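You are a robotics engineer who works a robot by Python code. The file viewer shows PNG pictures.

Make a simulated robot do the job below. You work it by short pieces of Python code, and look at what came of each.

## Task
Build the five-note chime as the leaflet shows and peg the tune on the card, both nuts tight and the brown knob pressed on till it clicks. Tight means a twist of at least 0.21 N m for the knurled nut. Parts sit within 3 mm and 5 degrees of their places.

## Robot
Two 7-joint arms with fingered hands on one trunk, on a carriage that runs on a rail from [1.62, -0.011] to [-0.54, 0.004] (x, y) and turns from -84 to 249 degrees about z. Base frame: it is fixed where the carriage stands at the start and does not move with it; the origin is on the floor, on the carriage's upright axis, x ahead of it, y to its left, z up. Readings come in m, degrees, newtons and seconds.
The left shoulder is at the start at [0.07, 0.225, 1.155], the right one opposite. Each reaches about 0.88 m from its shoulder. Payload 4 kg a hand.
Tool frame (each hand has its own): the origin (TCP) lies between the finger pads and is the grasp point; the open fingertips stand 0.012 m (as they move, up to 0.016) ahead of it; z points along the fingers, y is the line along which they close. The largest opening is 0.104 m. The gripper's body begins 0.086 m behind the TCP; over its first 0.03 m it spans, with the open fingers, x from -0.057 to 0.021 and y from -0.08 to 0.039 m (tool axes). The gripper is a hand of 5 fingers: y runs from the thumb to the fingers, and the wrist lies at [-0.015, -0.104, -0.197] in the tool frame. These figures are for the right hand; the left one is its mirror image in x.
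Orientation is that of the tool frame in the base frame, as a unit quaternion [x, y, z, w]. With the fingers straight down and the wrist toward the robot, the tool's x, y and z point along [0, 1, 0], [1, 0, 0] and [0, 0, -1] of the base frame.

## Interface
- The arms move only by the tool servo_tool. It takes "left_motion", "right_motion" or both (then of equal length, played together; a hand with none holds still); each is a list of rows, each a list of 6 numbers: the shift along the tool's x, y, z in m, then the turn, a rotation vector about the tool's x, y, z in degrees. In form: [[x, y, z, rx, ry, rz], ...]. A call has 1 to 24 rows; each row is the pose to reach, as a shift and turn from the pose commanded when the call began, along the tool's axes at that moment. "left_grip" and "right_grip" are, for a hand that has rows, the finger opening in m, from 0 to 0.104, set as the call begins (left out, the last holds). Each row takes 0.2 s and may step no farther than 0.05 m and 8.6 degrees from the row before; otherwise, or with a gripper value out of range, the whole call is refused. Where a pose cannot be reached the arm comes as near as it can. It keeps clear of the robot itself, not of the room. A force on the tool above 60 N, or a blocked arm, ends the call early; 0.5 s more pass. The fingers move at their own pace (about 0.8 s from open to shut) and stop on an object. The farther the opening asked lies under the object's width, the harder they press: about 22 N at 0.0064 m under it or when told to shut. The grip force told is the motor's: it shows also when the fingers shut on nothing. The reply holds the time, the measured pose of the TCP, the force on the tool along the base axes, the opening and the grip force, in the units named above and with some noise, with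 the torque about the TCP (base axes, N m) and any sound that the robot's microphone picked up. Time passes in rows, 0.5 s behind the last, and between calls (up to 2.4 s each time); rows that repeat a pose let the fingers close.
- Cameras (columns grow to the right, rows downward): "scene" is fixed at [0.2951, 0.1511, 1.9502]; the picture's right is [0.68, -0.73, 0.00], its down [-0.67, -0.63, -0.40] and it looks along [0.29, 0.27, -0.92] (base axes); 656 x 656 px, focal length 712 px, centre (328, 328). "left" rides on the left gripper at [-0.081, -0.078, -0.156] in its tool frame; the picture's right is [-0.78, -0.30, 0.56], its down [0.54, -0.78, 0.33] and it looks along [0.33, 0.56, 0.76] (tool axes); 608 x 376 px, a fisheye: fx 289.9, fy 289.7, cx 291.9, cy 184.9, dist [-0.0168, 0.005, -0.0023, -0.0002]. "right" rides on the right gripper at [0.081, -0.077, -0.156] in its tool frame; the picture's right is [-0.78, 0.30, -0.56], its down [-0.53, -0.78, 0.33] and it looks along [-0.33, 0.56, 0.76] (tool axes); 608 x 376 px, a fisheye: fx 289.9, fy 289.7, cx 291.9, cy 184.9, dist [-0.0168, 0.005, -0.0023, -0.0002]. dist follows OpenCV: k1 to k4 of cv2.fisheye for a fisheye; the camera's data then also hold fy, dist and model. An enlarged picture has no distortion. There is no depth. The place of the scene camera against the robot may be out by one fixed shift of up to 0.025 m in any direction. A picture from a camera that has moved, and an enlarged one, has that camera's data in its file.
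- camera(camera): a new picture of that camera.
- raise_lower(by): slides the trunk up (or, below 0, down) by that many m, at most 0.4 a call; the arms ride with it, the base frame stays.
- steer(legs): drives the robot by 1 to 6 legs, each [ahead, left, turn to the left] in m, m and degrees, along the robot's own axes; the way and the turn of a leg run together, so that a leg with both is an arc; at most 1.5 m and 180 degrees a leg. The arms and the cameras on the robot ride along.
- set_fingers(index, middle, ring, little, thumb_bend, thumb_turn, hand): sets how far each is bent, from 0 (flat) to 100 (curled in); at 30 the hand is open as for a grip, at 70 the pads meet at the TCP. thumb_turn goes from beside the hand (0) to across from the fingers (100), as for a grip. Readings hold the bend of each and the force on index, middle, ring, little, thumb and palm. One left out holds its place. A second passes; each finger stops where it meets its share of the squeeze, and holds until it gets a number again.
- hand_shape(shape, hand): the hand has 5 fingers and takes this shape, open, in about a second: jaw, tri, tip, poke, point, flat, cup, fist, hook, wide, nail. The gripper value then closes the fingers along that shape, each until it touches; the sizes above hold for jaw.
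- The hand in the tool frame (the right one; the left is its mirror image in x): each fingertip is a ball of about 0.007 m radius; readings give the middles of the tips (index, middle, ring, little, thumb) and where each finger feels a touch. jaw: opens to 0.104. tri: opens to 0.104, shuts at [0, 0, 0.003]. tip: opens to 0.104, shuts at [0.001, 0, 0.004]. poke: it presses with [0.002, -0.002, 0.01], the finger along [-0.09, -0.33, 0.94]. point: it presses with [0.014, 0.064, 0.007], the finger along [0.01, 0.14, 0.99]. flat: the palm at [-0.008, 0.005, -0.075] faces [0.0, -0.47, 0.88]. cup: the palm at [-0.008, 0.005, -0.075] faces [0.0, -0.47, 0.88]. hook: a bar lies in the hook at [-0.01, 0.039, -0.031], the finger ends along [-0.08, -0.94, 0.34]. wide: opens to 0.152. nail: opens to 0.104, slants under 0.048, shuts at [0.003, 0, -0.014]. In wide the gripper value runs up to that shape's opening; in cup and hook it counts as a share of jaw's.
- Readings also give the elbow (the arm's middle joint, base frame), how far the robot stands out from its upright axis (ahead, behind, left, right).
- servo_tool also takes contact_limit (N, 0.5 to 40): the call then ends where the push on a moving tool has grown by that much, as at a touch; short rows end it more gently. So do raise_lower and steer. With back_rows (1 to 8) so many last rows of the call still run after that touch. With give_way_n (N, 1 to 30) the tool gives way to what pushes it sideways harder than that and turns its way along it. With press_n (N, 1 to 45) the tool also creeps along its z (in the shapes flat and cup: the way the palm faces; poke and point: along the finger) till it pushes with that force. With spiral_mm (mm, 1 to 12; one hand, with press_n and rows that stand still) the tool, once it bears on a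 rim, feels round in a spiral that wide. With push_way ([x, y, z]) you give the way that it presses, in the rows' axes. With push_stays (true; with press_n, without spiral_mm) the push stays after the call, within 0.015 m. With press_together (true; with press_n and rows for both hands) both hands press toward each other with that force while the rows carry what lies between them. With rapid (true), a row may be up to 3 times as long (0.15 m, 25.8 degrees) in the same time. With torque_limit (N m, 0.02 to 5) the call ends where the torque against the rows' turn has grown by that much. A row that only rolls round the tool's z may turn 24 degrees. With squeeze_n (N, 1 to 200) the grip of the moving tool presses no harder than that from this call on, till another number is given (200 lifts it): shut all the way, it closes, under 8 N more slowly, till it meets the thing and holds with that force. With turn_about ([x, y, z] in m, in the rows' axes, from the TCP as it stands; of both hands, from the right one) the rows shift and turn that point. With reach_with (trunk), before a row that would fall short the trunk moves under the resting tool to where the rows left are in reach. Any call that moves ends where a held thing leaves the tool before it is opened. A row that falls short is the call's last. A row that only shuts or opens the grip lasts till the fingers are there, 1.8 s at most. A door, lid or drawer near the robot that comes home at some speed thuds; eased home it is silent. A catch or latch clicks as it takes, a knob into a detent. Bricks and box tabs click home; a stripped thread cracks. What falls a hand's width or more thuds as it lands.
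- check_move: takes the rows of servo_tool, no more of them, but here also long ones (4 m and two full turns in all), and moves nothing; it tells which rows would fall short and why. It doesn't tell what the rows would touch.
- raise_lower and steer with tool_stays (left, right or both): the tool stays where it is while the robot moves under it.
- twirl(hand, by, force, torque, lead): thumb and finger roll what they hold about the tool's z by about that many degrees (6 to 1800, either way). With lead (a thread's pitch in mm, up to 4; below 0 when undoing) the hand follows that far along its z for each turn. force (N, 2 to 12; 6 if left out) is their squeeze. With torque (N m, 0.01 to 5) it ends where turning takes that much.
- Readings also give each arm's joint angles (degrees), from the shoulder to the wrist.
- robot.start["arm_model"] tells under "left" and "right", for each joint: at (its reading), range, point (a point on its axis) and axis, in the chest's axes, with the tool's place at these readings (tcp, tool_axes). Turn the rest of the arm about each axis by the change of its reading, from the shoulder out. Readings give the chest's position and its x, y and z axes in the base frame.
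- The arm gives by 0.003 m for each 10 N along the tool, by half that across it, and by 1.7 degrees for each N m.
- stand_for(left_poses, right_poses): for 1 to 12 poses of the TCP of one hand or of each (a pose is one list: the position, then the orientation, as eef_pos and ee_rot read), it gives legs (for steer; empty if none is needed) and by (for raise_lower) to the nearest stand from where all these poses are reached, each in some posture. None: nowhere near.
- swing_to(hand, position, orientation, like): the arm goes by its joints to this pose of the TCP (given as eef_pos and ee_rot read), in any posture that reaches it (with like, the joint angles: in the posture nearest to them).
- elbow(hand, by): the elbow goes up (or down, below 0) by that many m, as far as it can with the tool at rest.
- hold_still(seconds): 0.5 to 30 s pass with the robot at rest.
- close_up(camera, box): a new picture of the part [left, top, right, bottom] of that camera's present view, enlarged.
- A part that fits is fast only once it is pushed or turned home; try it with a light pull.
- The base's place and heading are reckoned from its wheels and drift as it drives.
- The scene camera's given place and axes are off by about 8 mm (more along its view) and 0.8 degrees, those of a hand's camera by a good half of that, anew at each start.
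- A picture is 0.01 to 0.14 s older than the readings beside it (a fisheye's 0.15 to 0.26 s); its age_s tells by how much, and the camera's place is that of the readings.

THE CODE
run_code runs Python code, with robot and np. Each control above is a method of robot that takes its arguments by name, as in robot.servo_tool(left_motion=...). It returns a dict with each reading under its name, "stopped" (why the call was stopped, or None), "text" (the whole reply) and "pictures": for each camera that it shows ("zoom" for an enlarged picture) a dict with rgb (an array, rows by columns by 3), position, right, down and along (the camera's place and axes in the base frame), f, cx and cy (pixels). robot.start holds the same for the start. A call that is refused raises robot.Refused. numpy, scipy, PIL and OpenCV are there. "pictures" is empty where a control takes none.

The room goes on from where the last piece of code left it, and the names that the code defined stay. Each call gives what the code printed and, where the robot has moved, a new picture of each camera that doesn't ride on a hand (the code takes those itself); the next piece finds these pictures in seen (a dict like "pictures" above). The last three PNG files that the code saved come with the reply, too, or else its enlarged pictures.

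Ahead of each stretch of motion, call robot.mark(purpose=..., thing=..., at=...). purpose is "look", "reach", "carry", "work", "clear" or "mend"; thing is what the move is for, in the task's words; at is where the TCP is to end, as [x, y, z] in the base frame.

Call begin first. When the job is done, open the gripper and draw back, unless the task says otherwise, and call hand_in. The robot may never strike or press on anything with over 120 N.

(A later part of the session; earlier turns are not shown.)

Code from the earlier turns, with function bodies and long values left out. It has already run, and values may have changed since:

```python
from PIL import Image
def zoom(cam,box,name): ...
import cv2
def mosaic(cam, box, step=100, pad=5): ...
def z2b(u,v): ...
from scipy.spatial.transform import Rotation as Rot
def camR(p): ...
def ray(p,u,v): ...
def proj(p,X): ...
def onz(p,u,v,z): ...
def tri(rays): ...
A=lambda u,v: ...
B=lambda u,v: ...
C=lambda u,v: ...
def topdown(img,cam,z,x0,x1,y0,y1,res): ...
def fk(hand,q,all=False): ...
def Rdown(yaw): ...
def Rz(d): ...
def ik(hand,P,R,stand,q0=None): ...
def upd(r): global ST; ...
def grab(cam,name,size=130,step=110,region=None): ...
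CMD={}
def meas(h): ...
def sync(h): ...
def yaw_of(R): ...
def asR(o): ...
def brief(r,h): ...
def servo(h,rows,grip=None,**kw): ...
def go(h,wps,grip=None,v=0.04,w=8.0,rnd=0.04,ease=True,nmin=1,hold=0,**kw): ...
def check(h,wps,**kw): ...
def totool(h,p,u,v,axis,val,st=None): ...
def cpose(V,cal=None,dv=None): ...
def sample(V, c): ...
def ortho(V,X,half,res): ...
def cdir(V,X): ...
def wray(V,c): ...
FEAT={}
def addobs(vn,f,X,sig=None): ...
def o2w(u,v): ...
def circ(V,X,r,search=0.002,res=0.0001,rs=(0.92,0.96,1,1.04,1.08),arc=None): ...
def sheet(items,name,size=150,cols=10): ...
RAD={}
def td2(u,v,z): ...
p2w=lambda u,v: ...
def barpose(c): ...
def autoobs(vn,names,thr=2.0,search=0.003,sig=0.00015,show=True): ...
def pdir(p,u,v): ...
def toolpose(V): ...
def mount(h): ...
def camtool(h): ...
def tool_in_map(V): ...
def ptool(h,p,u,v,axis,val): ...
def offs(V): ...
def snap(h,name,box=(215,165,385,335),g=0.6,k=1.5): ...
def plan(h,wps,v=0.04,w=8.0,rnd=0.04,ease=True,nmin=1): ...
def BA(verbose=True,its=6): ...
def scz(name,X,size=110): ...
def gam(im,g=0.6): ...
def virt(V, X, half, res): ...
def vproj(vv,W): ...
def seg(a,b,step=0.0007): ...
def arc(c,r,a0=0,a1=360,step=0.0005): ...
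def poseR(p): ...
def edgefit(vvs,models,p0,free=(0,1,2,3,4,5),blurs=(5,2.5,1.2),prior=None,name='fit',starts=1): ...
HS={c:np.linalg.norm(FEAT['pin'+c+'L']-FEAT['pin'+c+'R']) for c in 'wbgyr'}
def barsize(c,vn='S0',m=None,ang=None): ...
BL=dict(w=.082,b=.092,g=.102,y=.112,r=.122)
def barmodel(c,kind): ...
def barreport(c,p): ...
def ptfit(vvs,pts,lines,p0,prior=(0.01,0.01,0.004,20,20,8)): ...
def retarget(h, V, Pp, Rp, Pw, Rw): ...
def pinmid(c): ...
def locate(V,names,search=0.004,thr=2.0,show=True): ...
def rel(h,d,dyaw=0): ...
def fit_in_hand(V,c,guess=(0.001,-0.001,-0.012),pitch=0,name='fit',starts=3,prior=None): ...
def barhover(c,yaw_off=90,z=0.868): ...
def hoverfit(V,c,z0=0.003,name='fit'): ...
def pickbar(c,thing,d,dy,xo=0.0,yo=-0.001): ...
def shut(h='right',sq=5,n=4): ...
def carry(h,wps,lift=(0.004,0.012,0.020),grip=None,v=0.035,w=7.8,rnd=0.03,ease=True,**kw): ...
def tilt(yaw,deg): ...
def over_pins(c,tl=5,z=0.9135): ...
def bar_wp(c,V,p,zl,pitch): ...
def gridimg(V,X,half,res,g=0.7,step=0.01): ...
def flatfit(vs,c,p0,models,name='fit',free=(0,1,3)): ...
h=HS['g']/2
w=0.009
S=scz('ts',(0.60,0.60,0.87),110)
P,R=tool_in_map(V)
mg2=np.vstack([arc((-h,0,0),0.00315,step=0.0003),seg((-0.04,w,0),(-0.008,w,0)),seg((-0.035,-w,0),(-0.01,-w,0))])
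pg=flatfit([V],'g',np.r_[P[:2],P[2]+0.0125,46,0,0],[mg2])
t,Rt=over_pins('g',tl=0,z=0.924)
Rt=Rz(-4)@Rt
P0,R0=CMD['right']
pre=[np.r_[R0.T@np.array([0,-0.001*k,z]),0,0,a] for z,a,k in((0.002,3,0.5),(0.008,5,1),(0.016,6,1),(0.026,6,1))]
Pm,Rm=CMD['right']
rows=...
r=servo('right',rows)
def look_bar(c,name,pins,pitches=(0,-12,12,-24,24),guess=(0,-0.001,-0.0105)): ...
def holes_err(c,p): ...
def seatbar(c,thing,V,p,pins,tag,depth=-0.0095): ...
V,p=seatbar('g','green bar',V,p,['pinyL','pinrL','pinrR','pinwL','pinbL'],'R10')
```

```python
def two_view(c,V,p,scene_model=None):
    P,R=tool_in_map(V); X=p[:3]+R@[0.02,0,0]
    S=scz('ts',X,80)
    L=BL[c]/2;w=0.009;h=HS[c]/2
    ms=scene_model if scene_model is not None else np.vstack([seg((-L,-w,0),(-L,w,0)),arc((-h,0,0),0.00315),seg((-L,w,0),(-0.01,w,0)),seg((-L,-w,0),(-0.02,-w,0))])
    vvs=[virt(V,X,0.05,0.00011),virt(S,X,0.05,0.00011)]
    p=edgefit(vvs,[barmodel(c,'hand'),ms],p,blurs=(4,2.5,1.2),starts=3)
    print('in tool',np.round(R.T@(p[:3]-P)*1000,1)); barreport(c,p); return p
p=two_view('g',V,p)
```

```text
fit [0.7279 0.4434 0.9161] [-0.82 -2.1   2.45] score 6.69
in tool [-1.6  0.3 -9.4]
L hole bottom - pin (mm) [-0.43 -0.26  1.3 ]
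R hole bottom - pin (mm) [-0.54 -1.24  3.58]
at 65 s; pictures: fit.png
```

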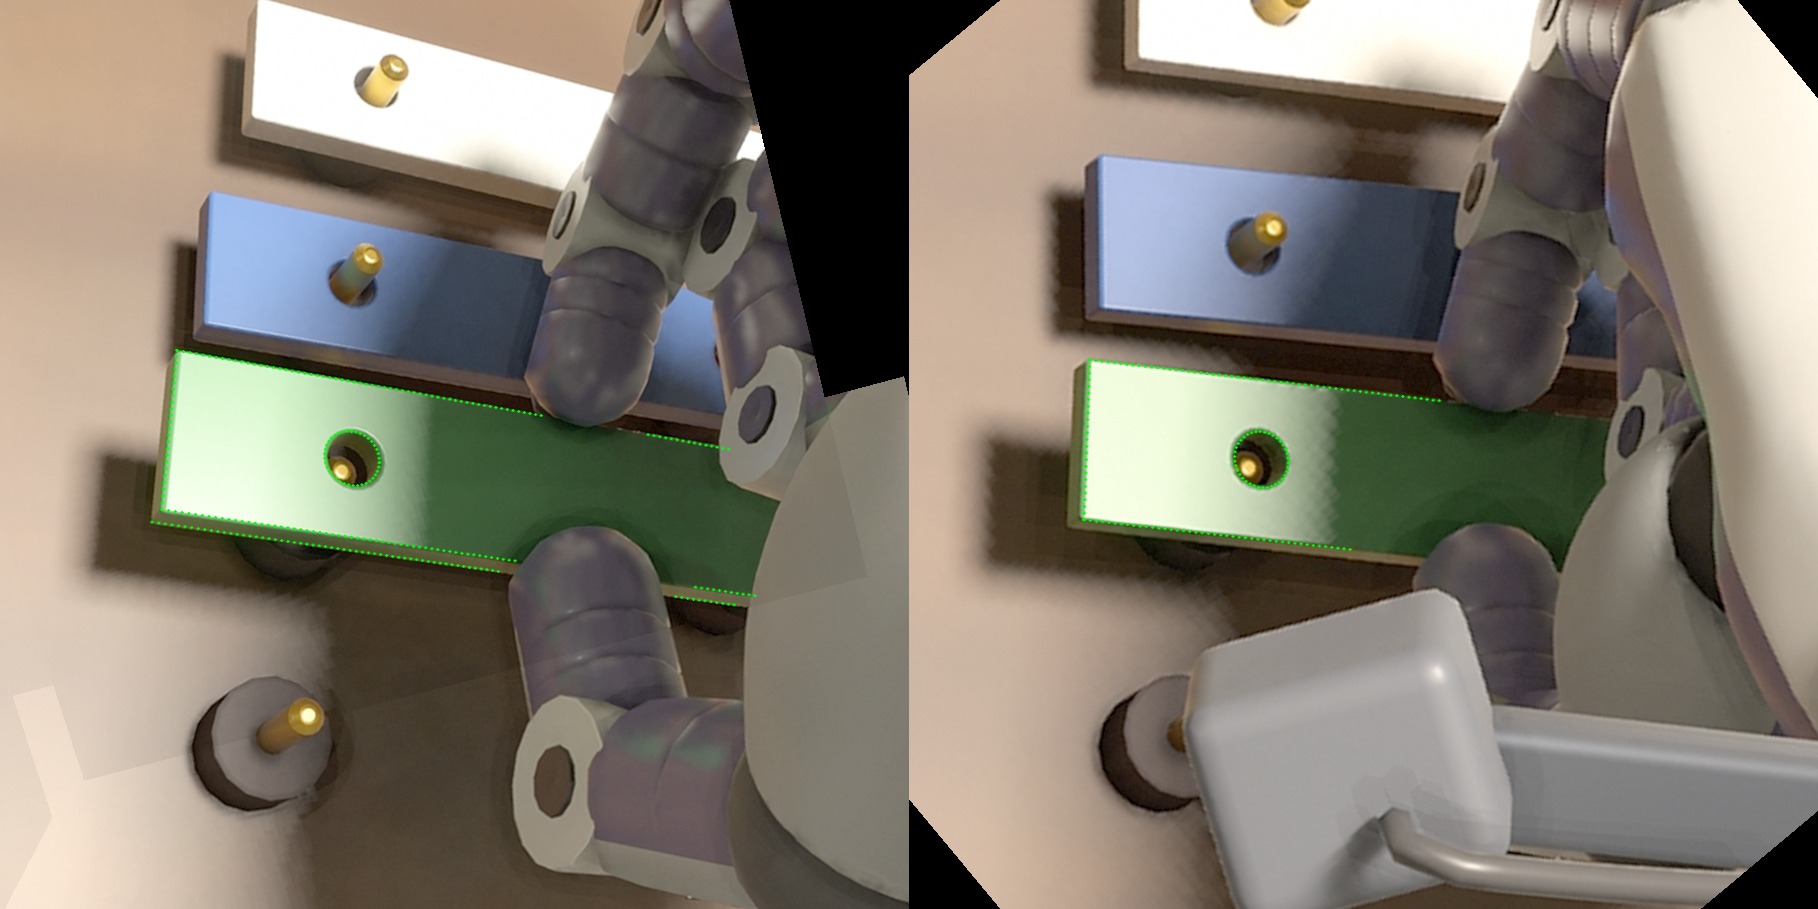

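```python
def lowerbar(c,thing,V,p,pins,tag,depth=-0.0095):
    e=holes_err(c,p)
    w1=bar_wp(c,V,p,min(0.0012,e[:,2].min()),0); w2=bar_wp(c,V,p,depth,0)
    robot.mark(purpose='carry',thing=thing,at=[float(x) for x in w2[0]])
    go('right',[w1,w2],v=0.005,w=4,rnd=0.001,ease='go',contact_limit=2.0)
    V,p=look_bar(c,tag,pins); return V,two_view(c,V,p)
V,p=lowerbar('g','green bar',V,p,['pinyL','pinrL','pinrR','pinwL','pinbL'],'R11')
```

```text
t66.7 right pos [0.7249 0.4465 0.8954] yaw 84.62 tilt [0.09 4.36] F [0.7, -0.5, -0.2] T [0.0, 0.01, 0.0] open 0.0129 gf 4.7 ff [4.4, 0.0, 0.1, 0.0, 4.6, 0.1] stop: None
   extra {'right_touch': [[-0.0012, 0.0087, -0.0086], None, None, None, [0.0007, -0.0093, -0.0076]], "right joints allow a turn about the tool's z of": [70.0, -250.0]}
R11 4 tiles 9.0s [0.6497 0.3771 1.0565]
locate {'pinyL': 0.07, 'pinrL': 0.03, 'pinrR': 0.04, 'pinwL': 0.04, 'pinbL': 0.04} dv [ 0.5 -1.9  0.3] [-0.05  0.02  0.06]
fit [0.7286 0.4437 0.9068] [-0.71 -1.23  1.79] score 6.39
in tool [ -1.4  -0.5 -11.4]
L hole bottom - pin (mm) [ 0.23 -0.12 -7.55]
R hole bottom - pin (mm) [ 0.15 -0.98 -6.19]
fit [0.7284 0.4438 0.9066] [-0.2  -0.03  0.88] score 6.57
in tool [ -1.1  -0.4 -11.1]
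L hole bottom - pin (mm) [-0.11 -0.35 -7.16]
R hole bottom - pin (mm) [-0.17 -0.67 -7.09]
at 67 s; pictures: scene, sh.png, fit.png
```

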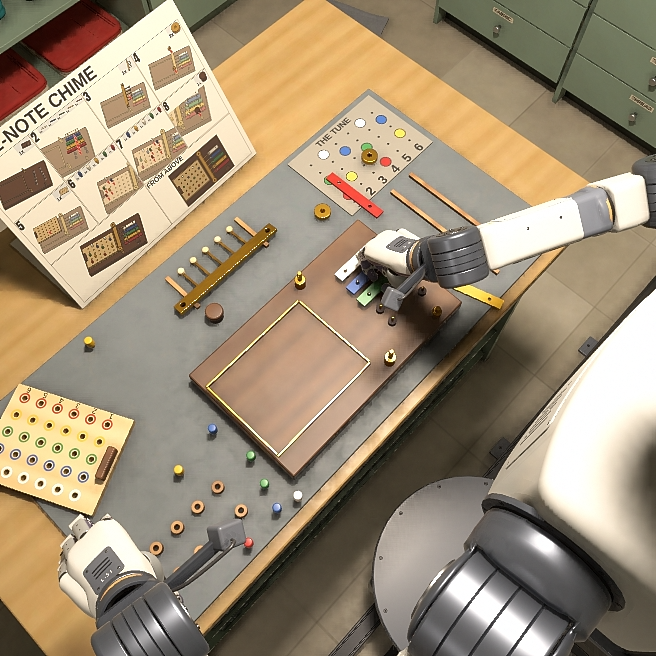

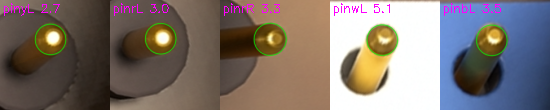

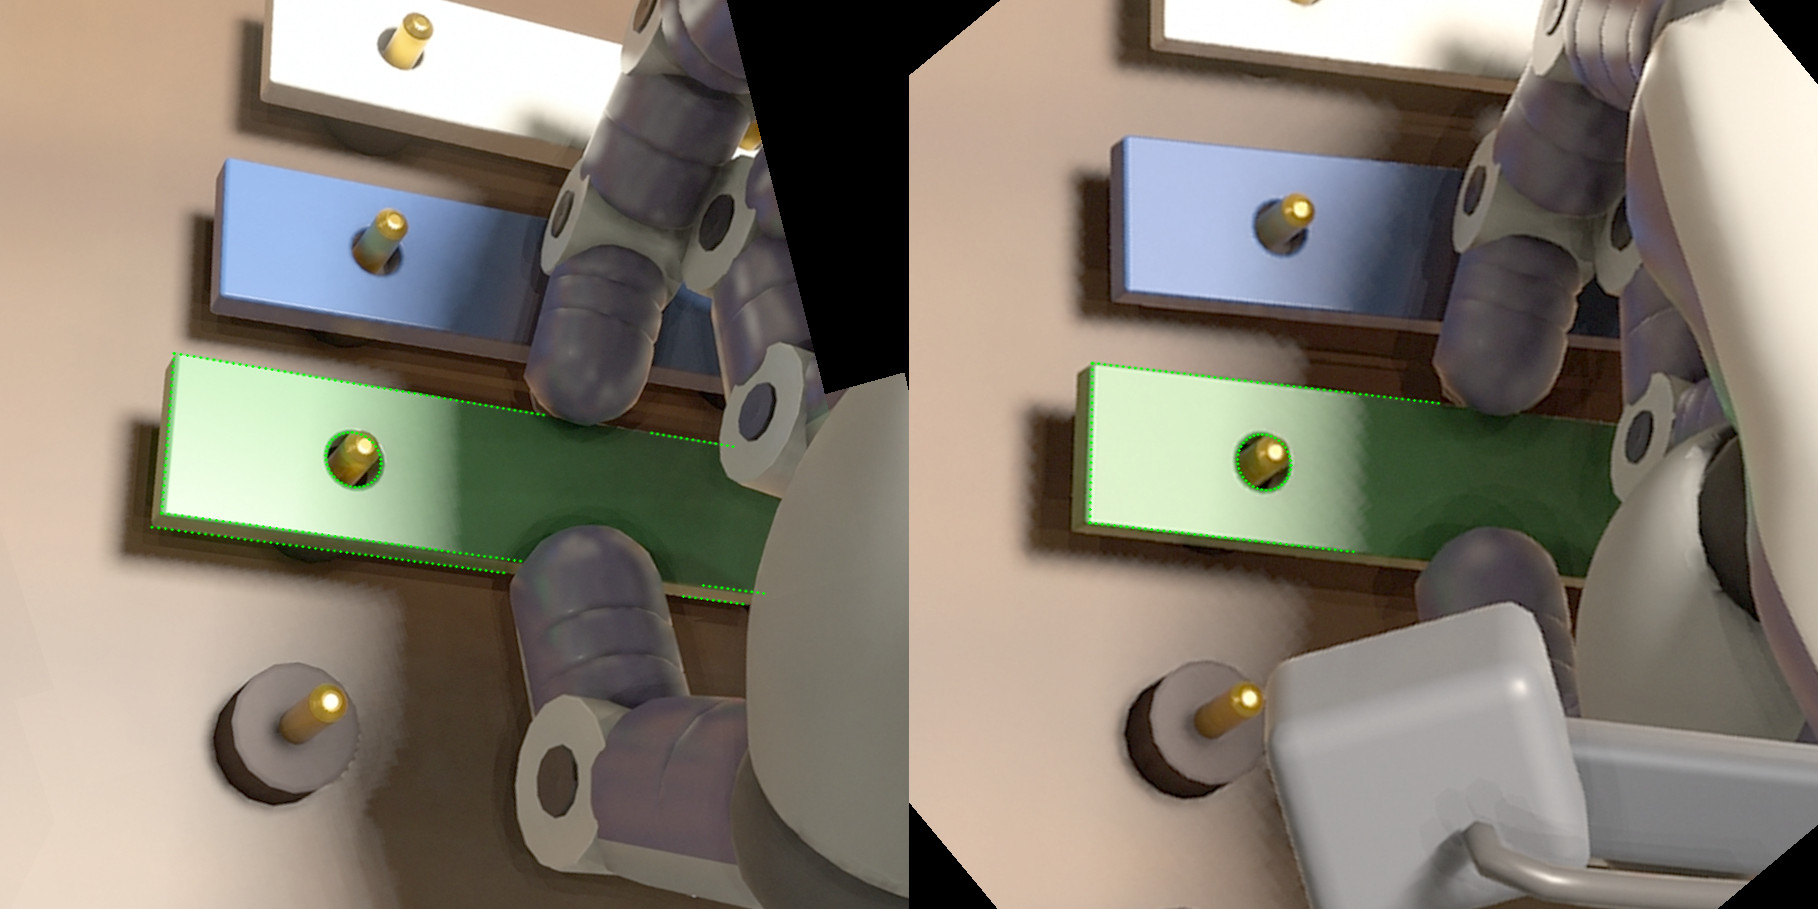

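```python
P,R=CMD['right']; m,ang=barpose('y'); print(m,ang)
Rn=Rdown(29.5); t=m-Rn@np.array([-0.0013,-0.0005,0]); t[2]=0.89
wps=[(P+[0,0,0.035],Rdown(82)),((t[0]-0.01,t[1]+0.01,0.935),35),(t,Rn)]
check('right',wps+[(t-[0,0,0.04],Rn)])
robot.mark(purpose='reach',thing='yellow bar',at=[float(x) for x in t])
r=carry('right',wps,lift=(-0.0005,0.001,0.007),grip=0.025,rnd=0.02)
print(r['right_joint angles'],r['right_elbow'])
V=snap('right','Yh',box=(150,140,385,375))
S=scz('ts',(0.728,0.45,0.903),100)
Image.fromarray(gam(ortho(S,(0.728,0.46,0.9026),(0.07,0.06),0.0002)[0])).save('o1.png')
```

```text
[0.8362 0.3372 0.8647] 106.31847292380223
13 every row is in reach
right fingertips at the last pose, as now bent (base frame): [[0.845, 0.347, 0.861], [0.837, 0.328, 0.905], [0.843, 0.313, 0.912], [0.848, 0.302, 0.918], [0.821, 0.332, 0.863]]
t70.8 right pos [0.8344 0.3371 0.8873] yaw 29.49 tilt [0.31 0.08] F [0.9, -0.3, 0.0] T [0.02, 0.03, -0.05] open 0.0257 gf 0.2 ff [0.1, 0.0, 0.0, 0.0, 0.0, 0.1] stop: None
   extra {"right joints allow a turn about the tool's z of": [40.0, -110.0]}
[-5.1, 33.1, -39.0, 127.0, -15.1, -110.8, 101.6] [0.9932, 0.0652, 1.0485]
at 71 s; pictures: scene, snap.png, o1.png
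```

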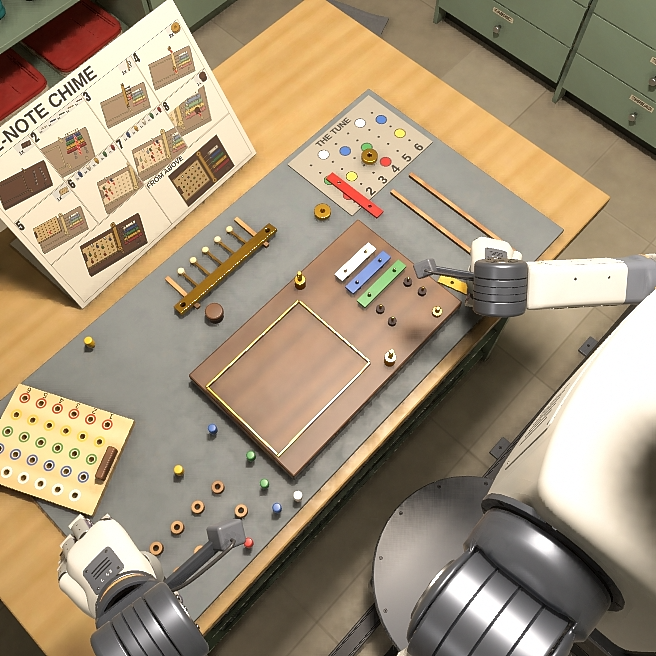

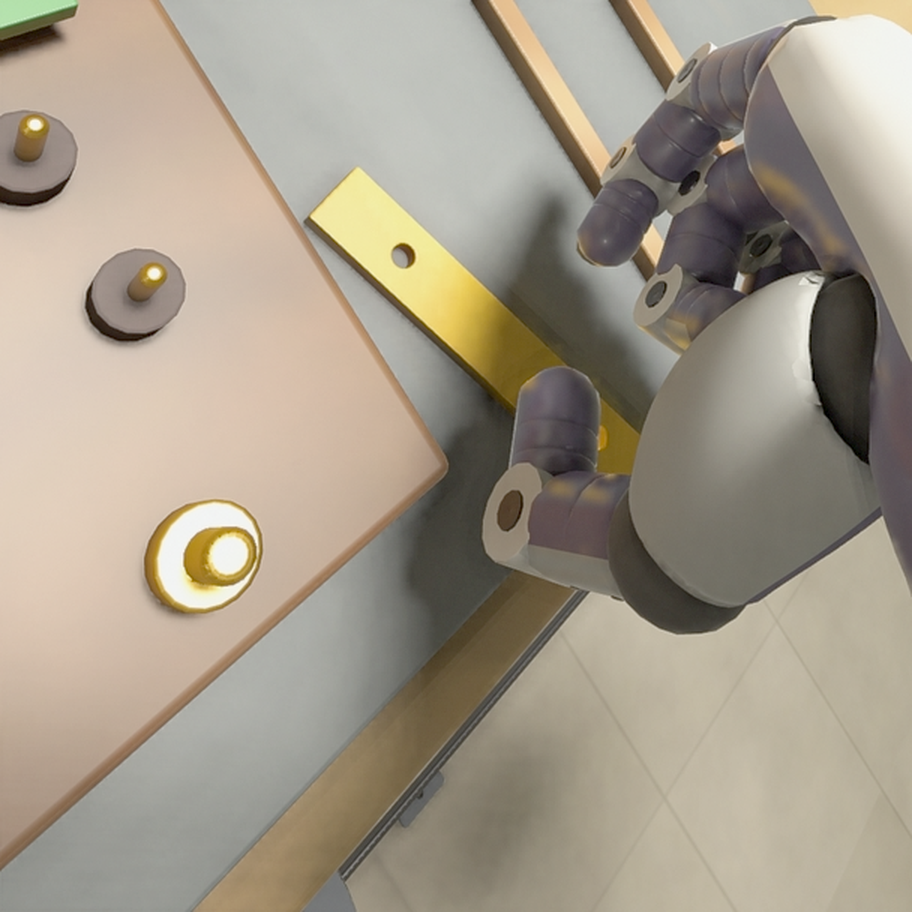

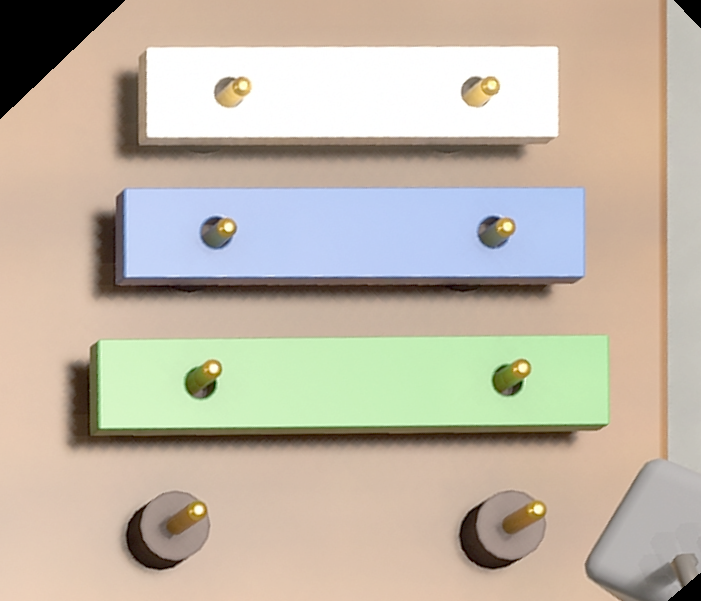

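```python
RAD['kpin']=0.0025
locate(V,['y2','pinyR','pinrR','kpin'],thr=1.5)
P,R=tool_in_map(V); m,ang=barpose('y'); print('tool',P,yaw_of(R),'bar in tool',R.T@(m-P))
def pix2map(V,u,v,z,k=1.5):
    o,d=wray(V,pdir(V['tiles'][0],u/k,v/k)); return o+d*(z-o[2])/d[2]
cn=pix2map(V,448,468,0.8905); print('corner',cn,R.T@(cn-P))
```

```text
locate {'y2': 0.04, 'pinrR': 0.13, 'kpin': 0.09} dv [ 0.9 -1.4 -0.4] [-0.07 -0.08  0.06]
tool [0.8363 0.3362 0.8875] 29.638328708081552 bar in tool [0.0009 0.0003 0.0228]
corner [0.7971 0.3308 0.8905] [ 0.0148 -0.0368 -0.0031]
at 71 s; pictures: sh.png
```

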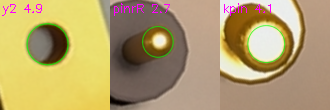

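```python
t=m-R@np.array([-0.0012,-0.0003,0]); t[2]=0.8548
Pn,Rn=retarget('right',V,P,R,t,Rdown(29.3))
robot.mark(purpose='reach',thing='yellow bar',at=[float(x) for x in Pn])
r=go('right',[(Pn+[0,0,0.018],Rn),(Pn,Rn)],v=0.012,ease='go',rnd=0.004,contact_limit=3)
r=servo('right',[[0,0,0,0,0,0]]*3,press_n=3)
V=snap('right','Yh2',box=(150,140,385,375))
```

```text
t72.7 right pos [0.834  0.3399 0.8551] yaw 29.07 tilt [ 0.35 -0.08] F [-0.2, -0.3, -1.2] T [-0.02, -0.02, 0.0] open 0.0257 gf 0.1 ff [0.1, 0.0, 0.1, 0.0, 0.0, 0.0] stop: None
   extra {"right joints allow a turn about the tool's z of": [40.0, -110.0]}
t73.6 right pos [0.8348 0.3401 0.8519] yaw 28.92 tilt [ 0.26 -0.02] F [-0.4, 0.3, 2.0] T [0.02, 0.0, -0.03] open 0.0257 gf 0.1 ff [1.2, 0.0, 0.1, 0.1, 0.0, 0.0] stop: None
   extra {'left_mean force': [0.03, -0.02, 0.04], 'right_mean force': [0.41, 0.22, 0.14], 'right_touch': [[0.0066, 0.0156, -0.0077], None, None, None, None], "right joints allow a turn about the tool's z of": [50.0, -110.0]}
at 74 s; pictures: scene, snap.png
```

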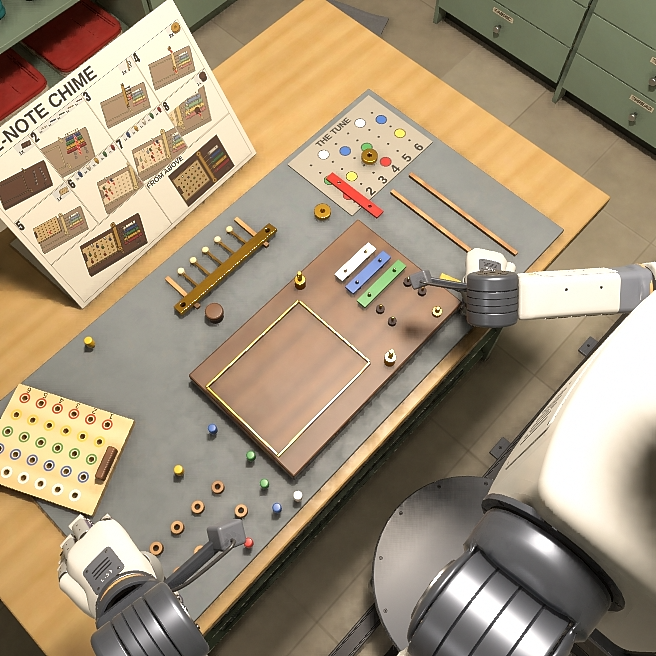

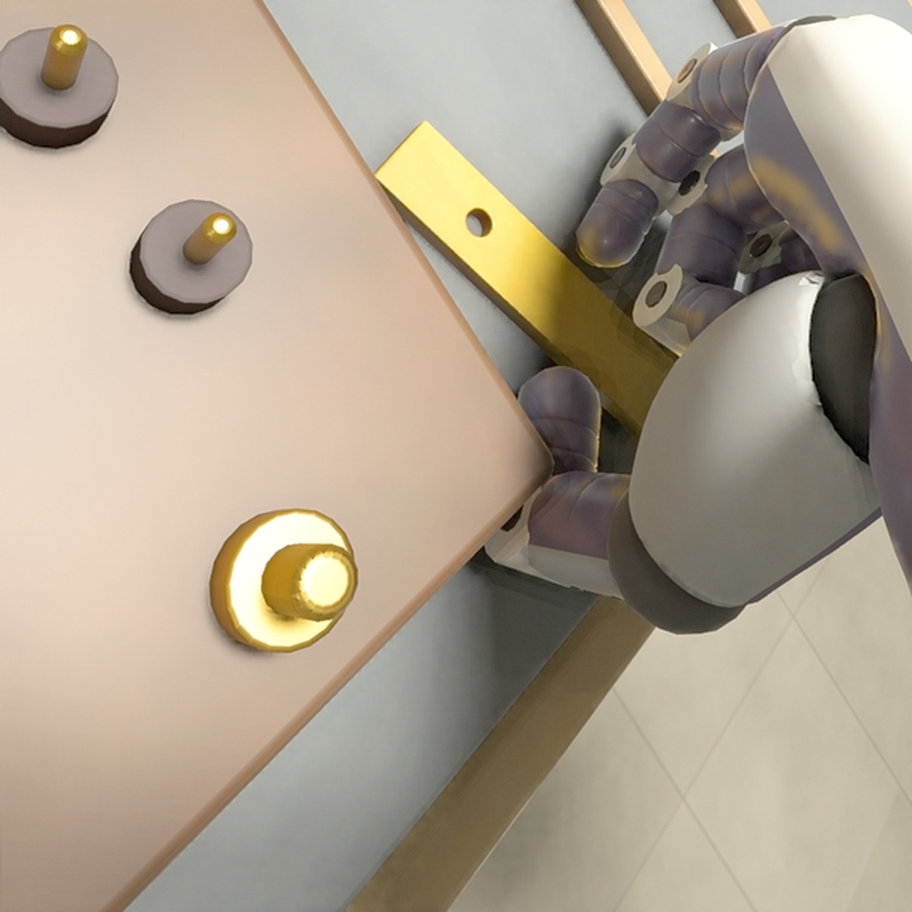

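```python
r=servo('right',[[0,0,0.0005,0,0,0]]*4,grip=0.0,press_n=3.5,squeeze_n=5)
print(r['right_fingertips'])
V=snap('right','Yh3',box=(150,140,385,375))
P,R=tool_in_map(V); h=HS['y']/2
my=np.vstack([arc((-h,0,0),0.00315,step=0.0003),seg((-0.056,w,0),(-0.008,w,0)),seg((-0.04,-w,0),(-0.012,-w,0))])
pg=flatfit([V],'y',np.r_[P[:2],P[2]+0.0125,-68,0,0],[my]); print(R.T@(pg[:3]-P))
```

```text
t75.7 right pos [0.8347 0.34   0.8516] yaw 28.92 tilt [ 0.26 -0.02] F [-0.7, -1.6, 3.9] T [0.01, -0.01, -0.02] open 0.0145 gf 5.2 ff [5.9, 0.0, 0.0, 0.0, 6.1, 0.0] stop: None
   extra {'left_mean force': [-0.11, -0.23, 0.26], 'right_mean force': [-0.05, -0.8, 3.55], 'right_touch': [[0.0056, 0.0097, -0.0097], None, None, None, [-0.0003, -0.0094, -0.0091]], "right joints allow a turn about the tool's z of": [50.0, -110.0]}
[[0.0029, 0.0144, -0.0133], [-0.0085, -0.0031, -0.0562], [-0.0249, -0.0051, -0.0643], [-0.0365, -0.0069, -0.0687], [0.0032, -0.0162, -0.0144]]
fit [0.8339 0.3367 0.8658] [-67.76   0.     0.  ] score 7.05
[-0.0009 -0.0005 -0.0125]
at 76 s; pictures: scene, snap.png, fit.png
```

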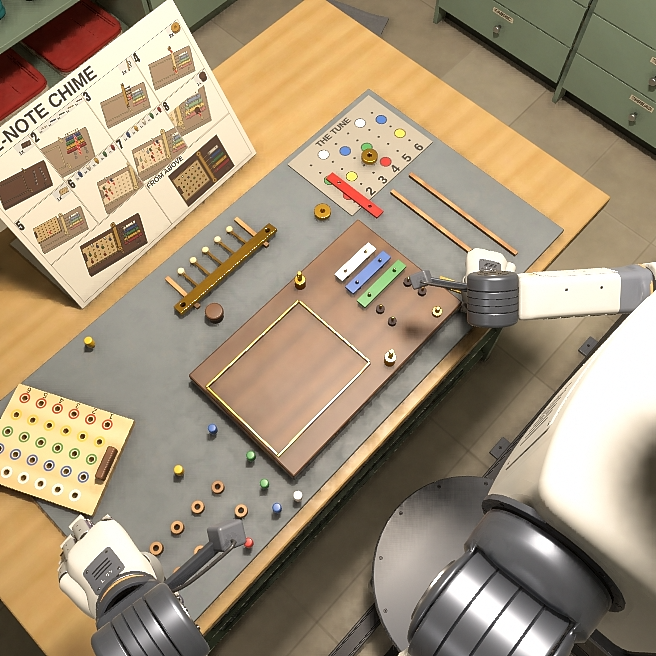

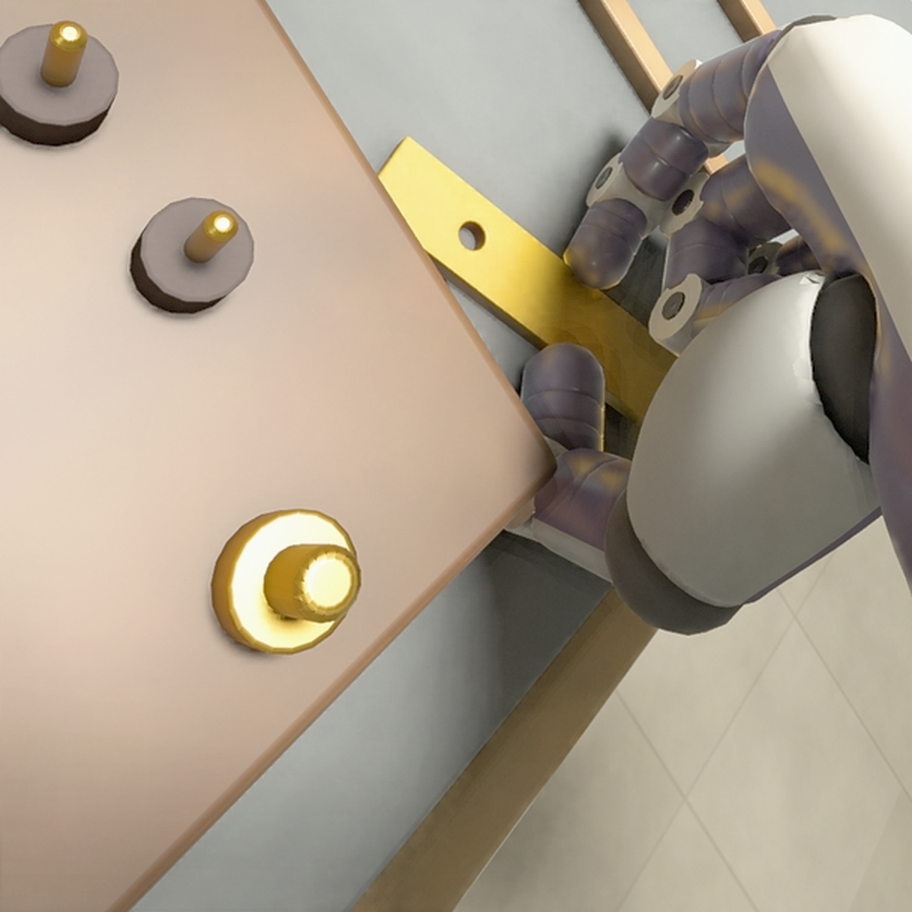

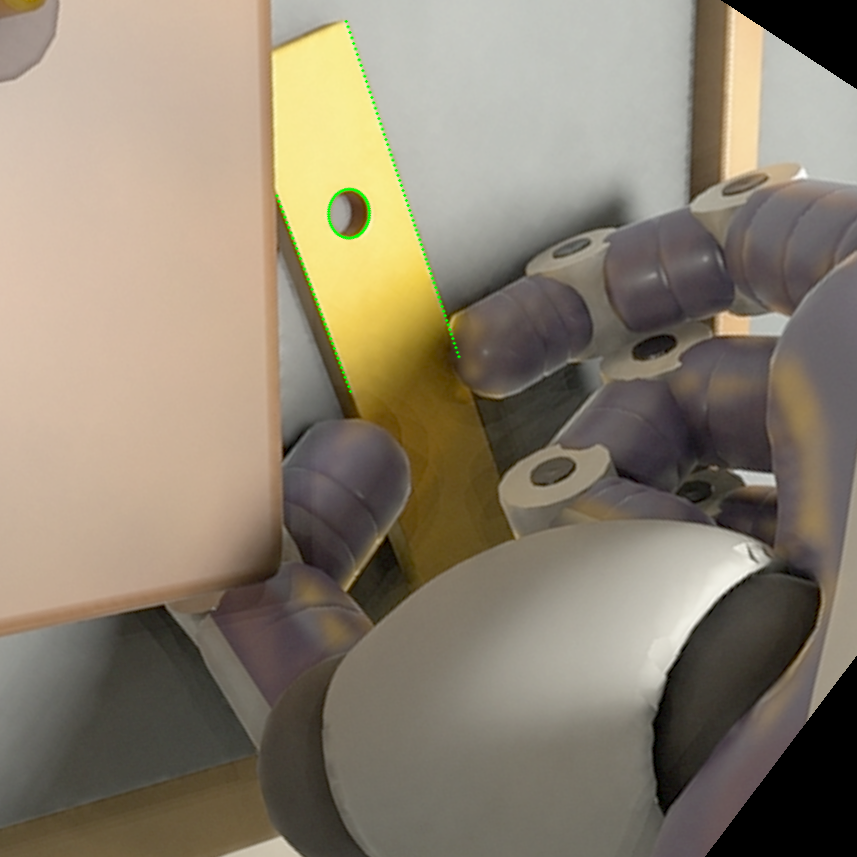

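```python
t,Rt=over_pins('y',tl=0,z=0.926); Rt=Rz(3)@Rt
P0,R0=CMD['right']
robot.mark(purpose='carry',thing='yellow bar',at=[float(x) for x in t])
wps=[((P0[0]+0.005,P0[1],0.90),R0),((P0[0],P0[1]+0.005,0.945),38),((t[0]+0.015,t[1]-0.008,0.945),88),(t,Rt)]
check('right',wps)
r=carry('right',wps,lift=(0.003,0.010),rnd=0.02,v=0.03)
PY=['pinrL','pinrR','pinwL','pinbL','pingL','kpin']
V,p=look_bar('y','R12',PY)
p=two_view('y',V,p)
```

```text
13 every row is in reach
right fingertips at the last pose, as now bent (base frame): [[0.725, 0.431, 0.939], [0.737, 0.415, 0.981], [0.754, 0.414, 0.989], [0.765, 0.413, 0.994], [0.726, 0.401, 0.94]]
t79.1 right pos [0.7275 0.4174 0.9249] yaw 93.21 tilt [-0.34 -0.24] F [-0.3, 0.2, -0.7] T [0.03, 0.04, 0.03] open 0.0135 gf 5.0 ff [3.7, 0.0, 0.1, 0.1, 3.7, 0.0] stop: None
   extra {'right_touch': [[0.0005, 0.0076, -0.0079], None, None, None, [-0.0005, -0.0104, -0.0073]], "right joints allow a turn about the tool's z of": [70.0, -250.0]}
R12 4 tiles 7.4s [0.6522 0.3366 1.0796]
locate {'pinrL': 0.04, 'pinwL': 0.04, 'pinbL': 0.04, 'pingL': 0.07, 'kpin': 0.03} dv [ 0.1 -1.3 -0.4] [-0.01 -0.01  0.16]
fit [0.7306 0.4157 0.9346] [ 1.55 -4.42 -0.55] score 6.61
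in tool [ -0.6  -0.3 -10.5]
L hole bottom - pin (mm) [ 2.53 -1.47 18.3 ]
R hole bottom - pin (mm) [ 2.18  0.25 23.54]
fit [0.7317 0.4168 0.9323] [ 0.97 -5.43  1.08] score 6.54
in tool [-1.7  0.7 -8.2]
L hole bottom - pin (mm) [ 3.69  0.1  15.44]
R hole bottom - pin (mm) [ 3.25  1.14 21.86]
at 79 s; pictures: scene, sh.png, fit.png
```

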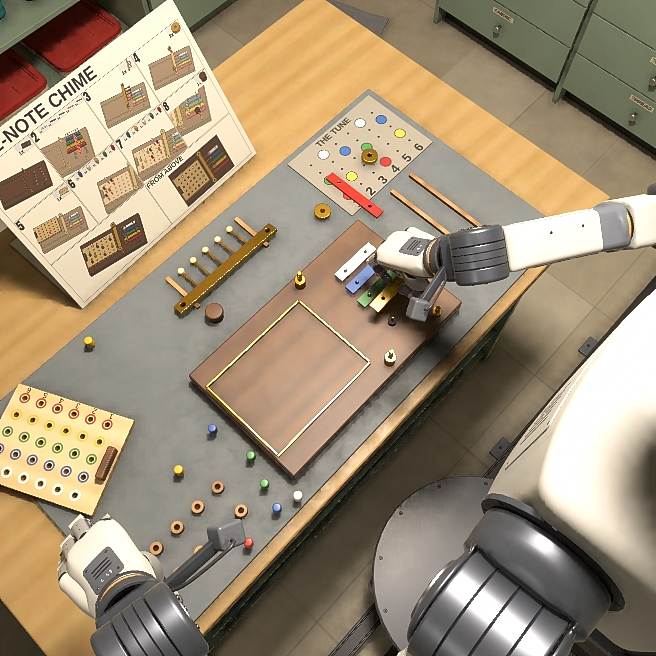

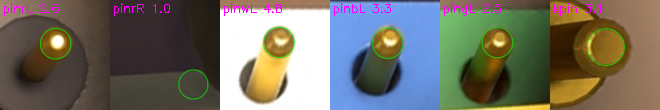

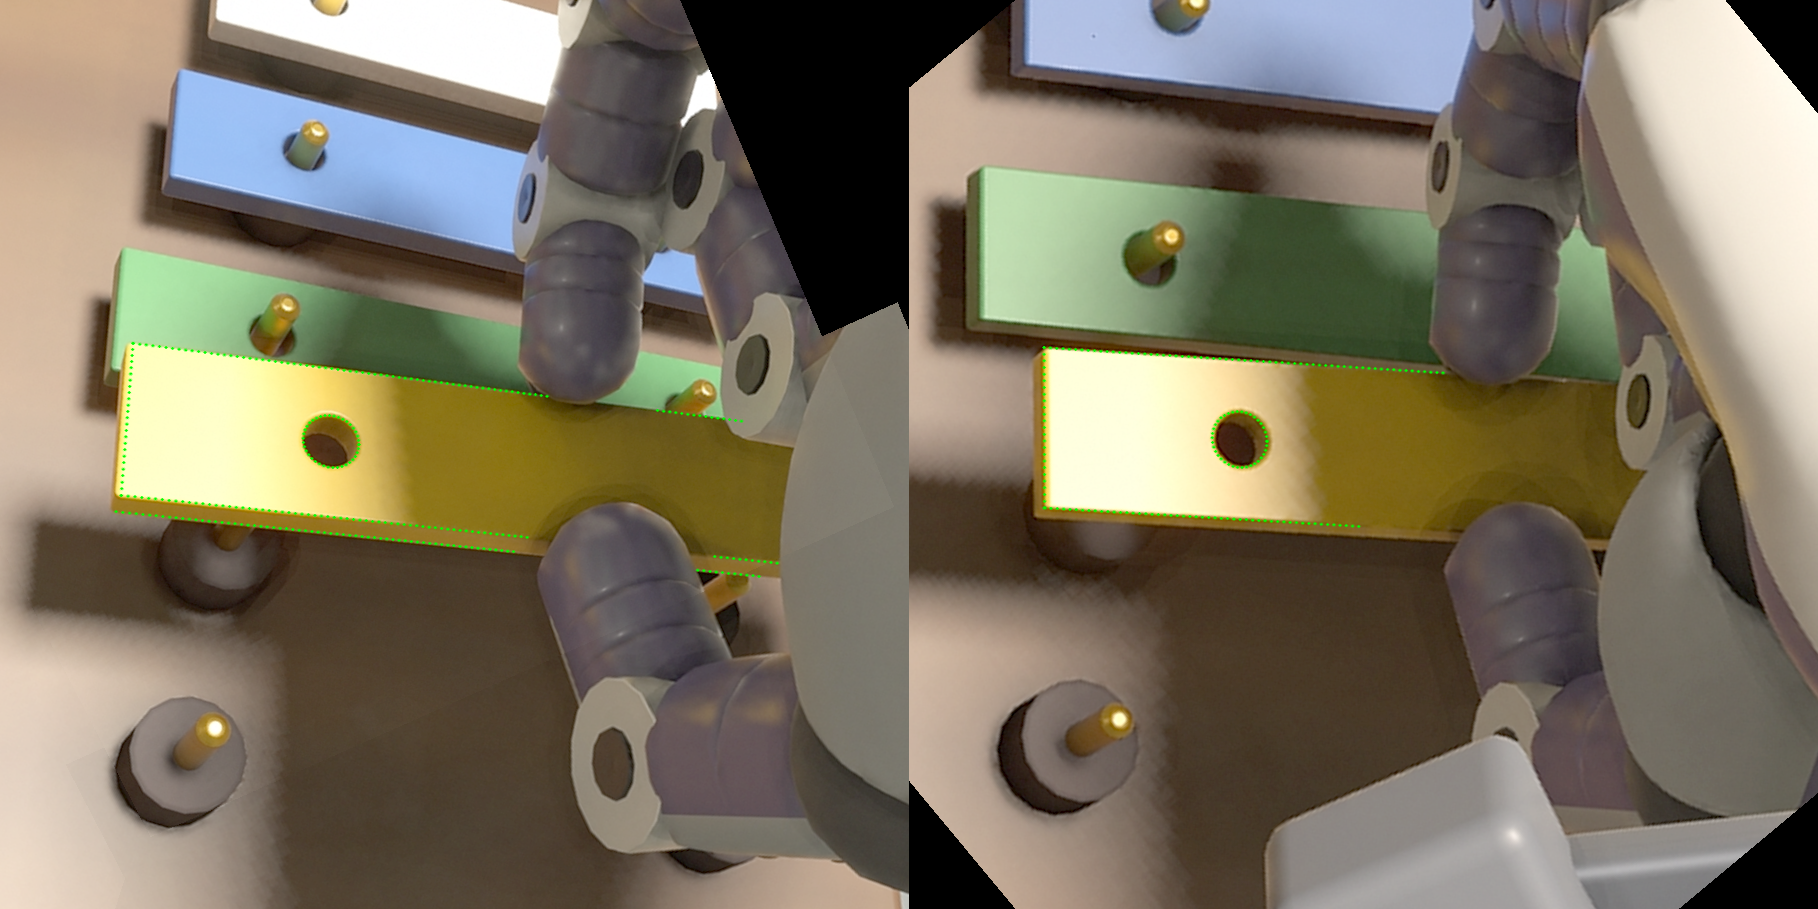

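```python
def refit_z(c,V,p,zt=-0.0097):
    P,R=tool_in_map(V); Pc,_=cpose(V); d=p[:3]-Pc
    k=(zt-(R.T@(Pc-P))[2])/(R.T@d)[2]; q=p.copy(); q[:3]=Pc+d*k
    vv=virt(V,q[:3]+R@[0.014,0,0],0.06,0.00013)
    q=edgefit([vv],[barmodel(c,'hand')],q,free=(0,1,3,4,5),blurs=(3,1.2),name='fit1')
    print('in tool',np.round(R.T@(q[:3]-P)*1000,1)); barreport(c,q); return q
p=refit_z('y',V,p)
w_=bar_wp('y',V,p,0.0035,0)
robot.mark(purpose='carry',thing='yellow bar',at=[float(x) for x in w_[0]])
go('right',[w_],v=0.012,w=7)
V,p=look_bar('y','R13',PY); p2=two_view('y',V,p); p3=refit_z('y',V,p)
```

```text
fit [0.7308 0.416  0.9338] [ 1.8  -3.84 -0.22] score 6.58
in tool [-0.8  0.  -9.7]
L hole bottom - pin (mm) [ 2.59 -1.25 17.88]
R hole bottom - pin (mm) [ 2.28  0.77 22.44]
t80.4 right pos [0.7251 0.4181 0.9093] yaw 91.37 tilt [-0.05  3.78] F [0.2, 0.0, 0.2] T [-0.01, 0.03, 0.01] open 0.0135 gf 5.1 ff [3.7, 0.0, 0.1, 0.0, 3.8, 0.0] stop: None
   extra {'right_touch': [[0.0006, 0.0086, -0.0082], None, None, None, [-0.0004, -0.0099, -0.0081]], "right joints allow a turn about the tool's z of": [80.0, -250.0]}
R13 4 tiles 7.2s [0.6556 0.3393 1.0683]
locate {'pinrL': 0.07, 'pinwL': 0.06, 'pinbL': 0.02, 'pingL': 0.0} dv [ 1.9 -1.  -0.6] [-0.09 -0.03  0.16]
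fit [0.7282 0.4164 0.9192] [-1.12 -2.53 -0.22] score 7.33
in tool [ -0.5  -0.8 -11.4]
L hole bottom - pin (mm) [-0.13  0.83  3.94]
R hole bottom - pin (mm) [-0.34 -0.58  6.97]
fit [0.7275 0.4156 0.921 ] [-0.96 -2.44 -1.57] score 7.11
in tool [  0.3  -1.5 -13.2]
L hole bottom - pin (mm) [-0.86 -0.19  5.82]
R hole bottom - pin (mm) [-1.05 -1.41  8.73]
fit [0.7283 0.4172 0.9174] [-0.22 -0.52  0.29] score 7.21
in tool [-0.8  0.  -9.7]
L hole bottom - pin (mm) [-0.24  1.15  3.36]
R hole bottom - pin (mm) [-0.37  0.8   4.02]
at 80 s; pictures: scene, sh.png, fit.png, fit1.png
```

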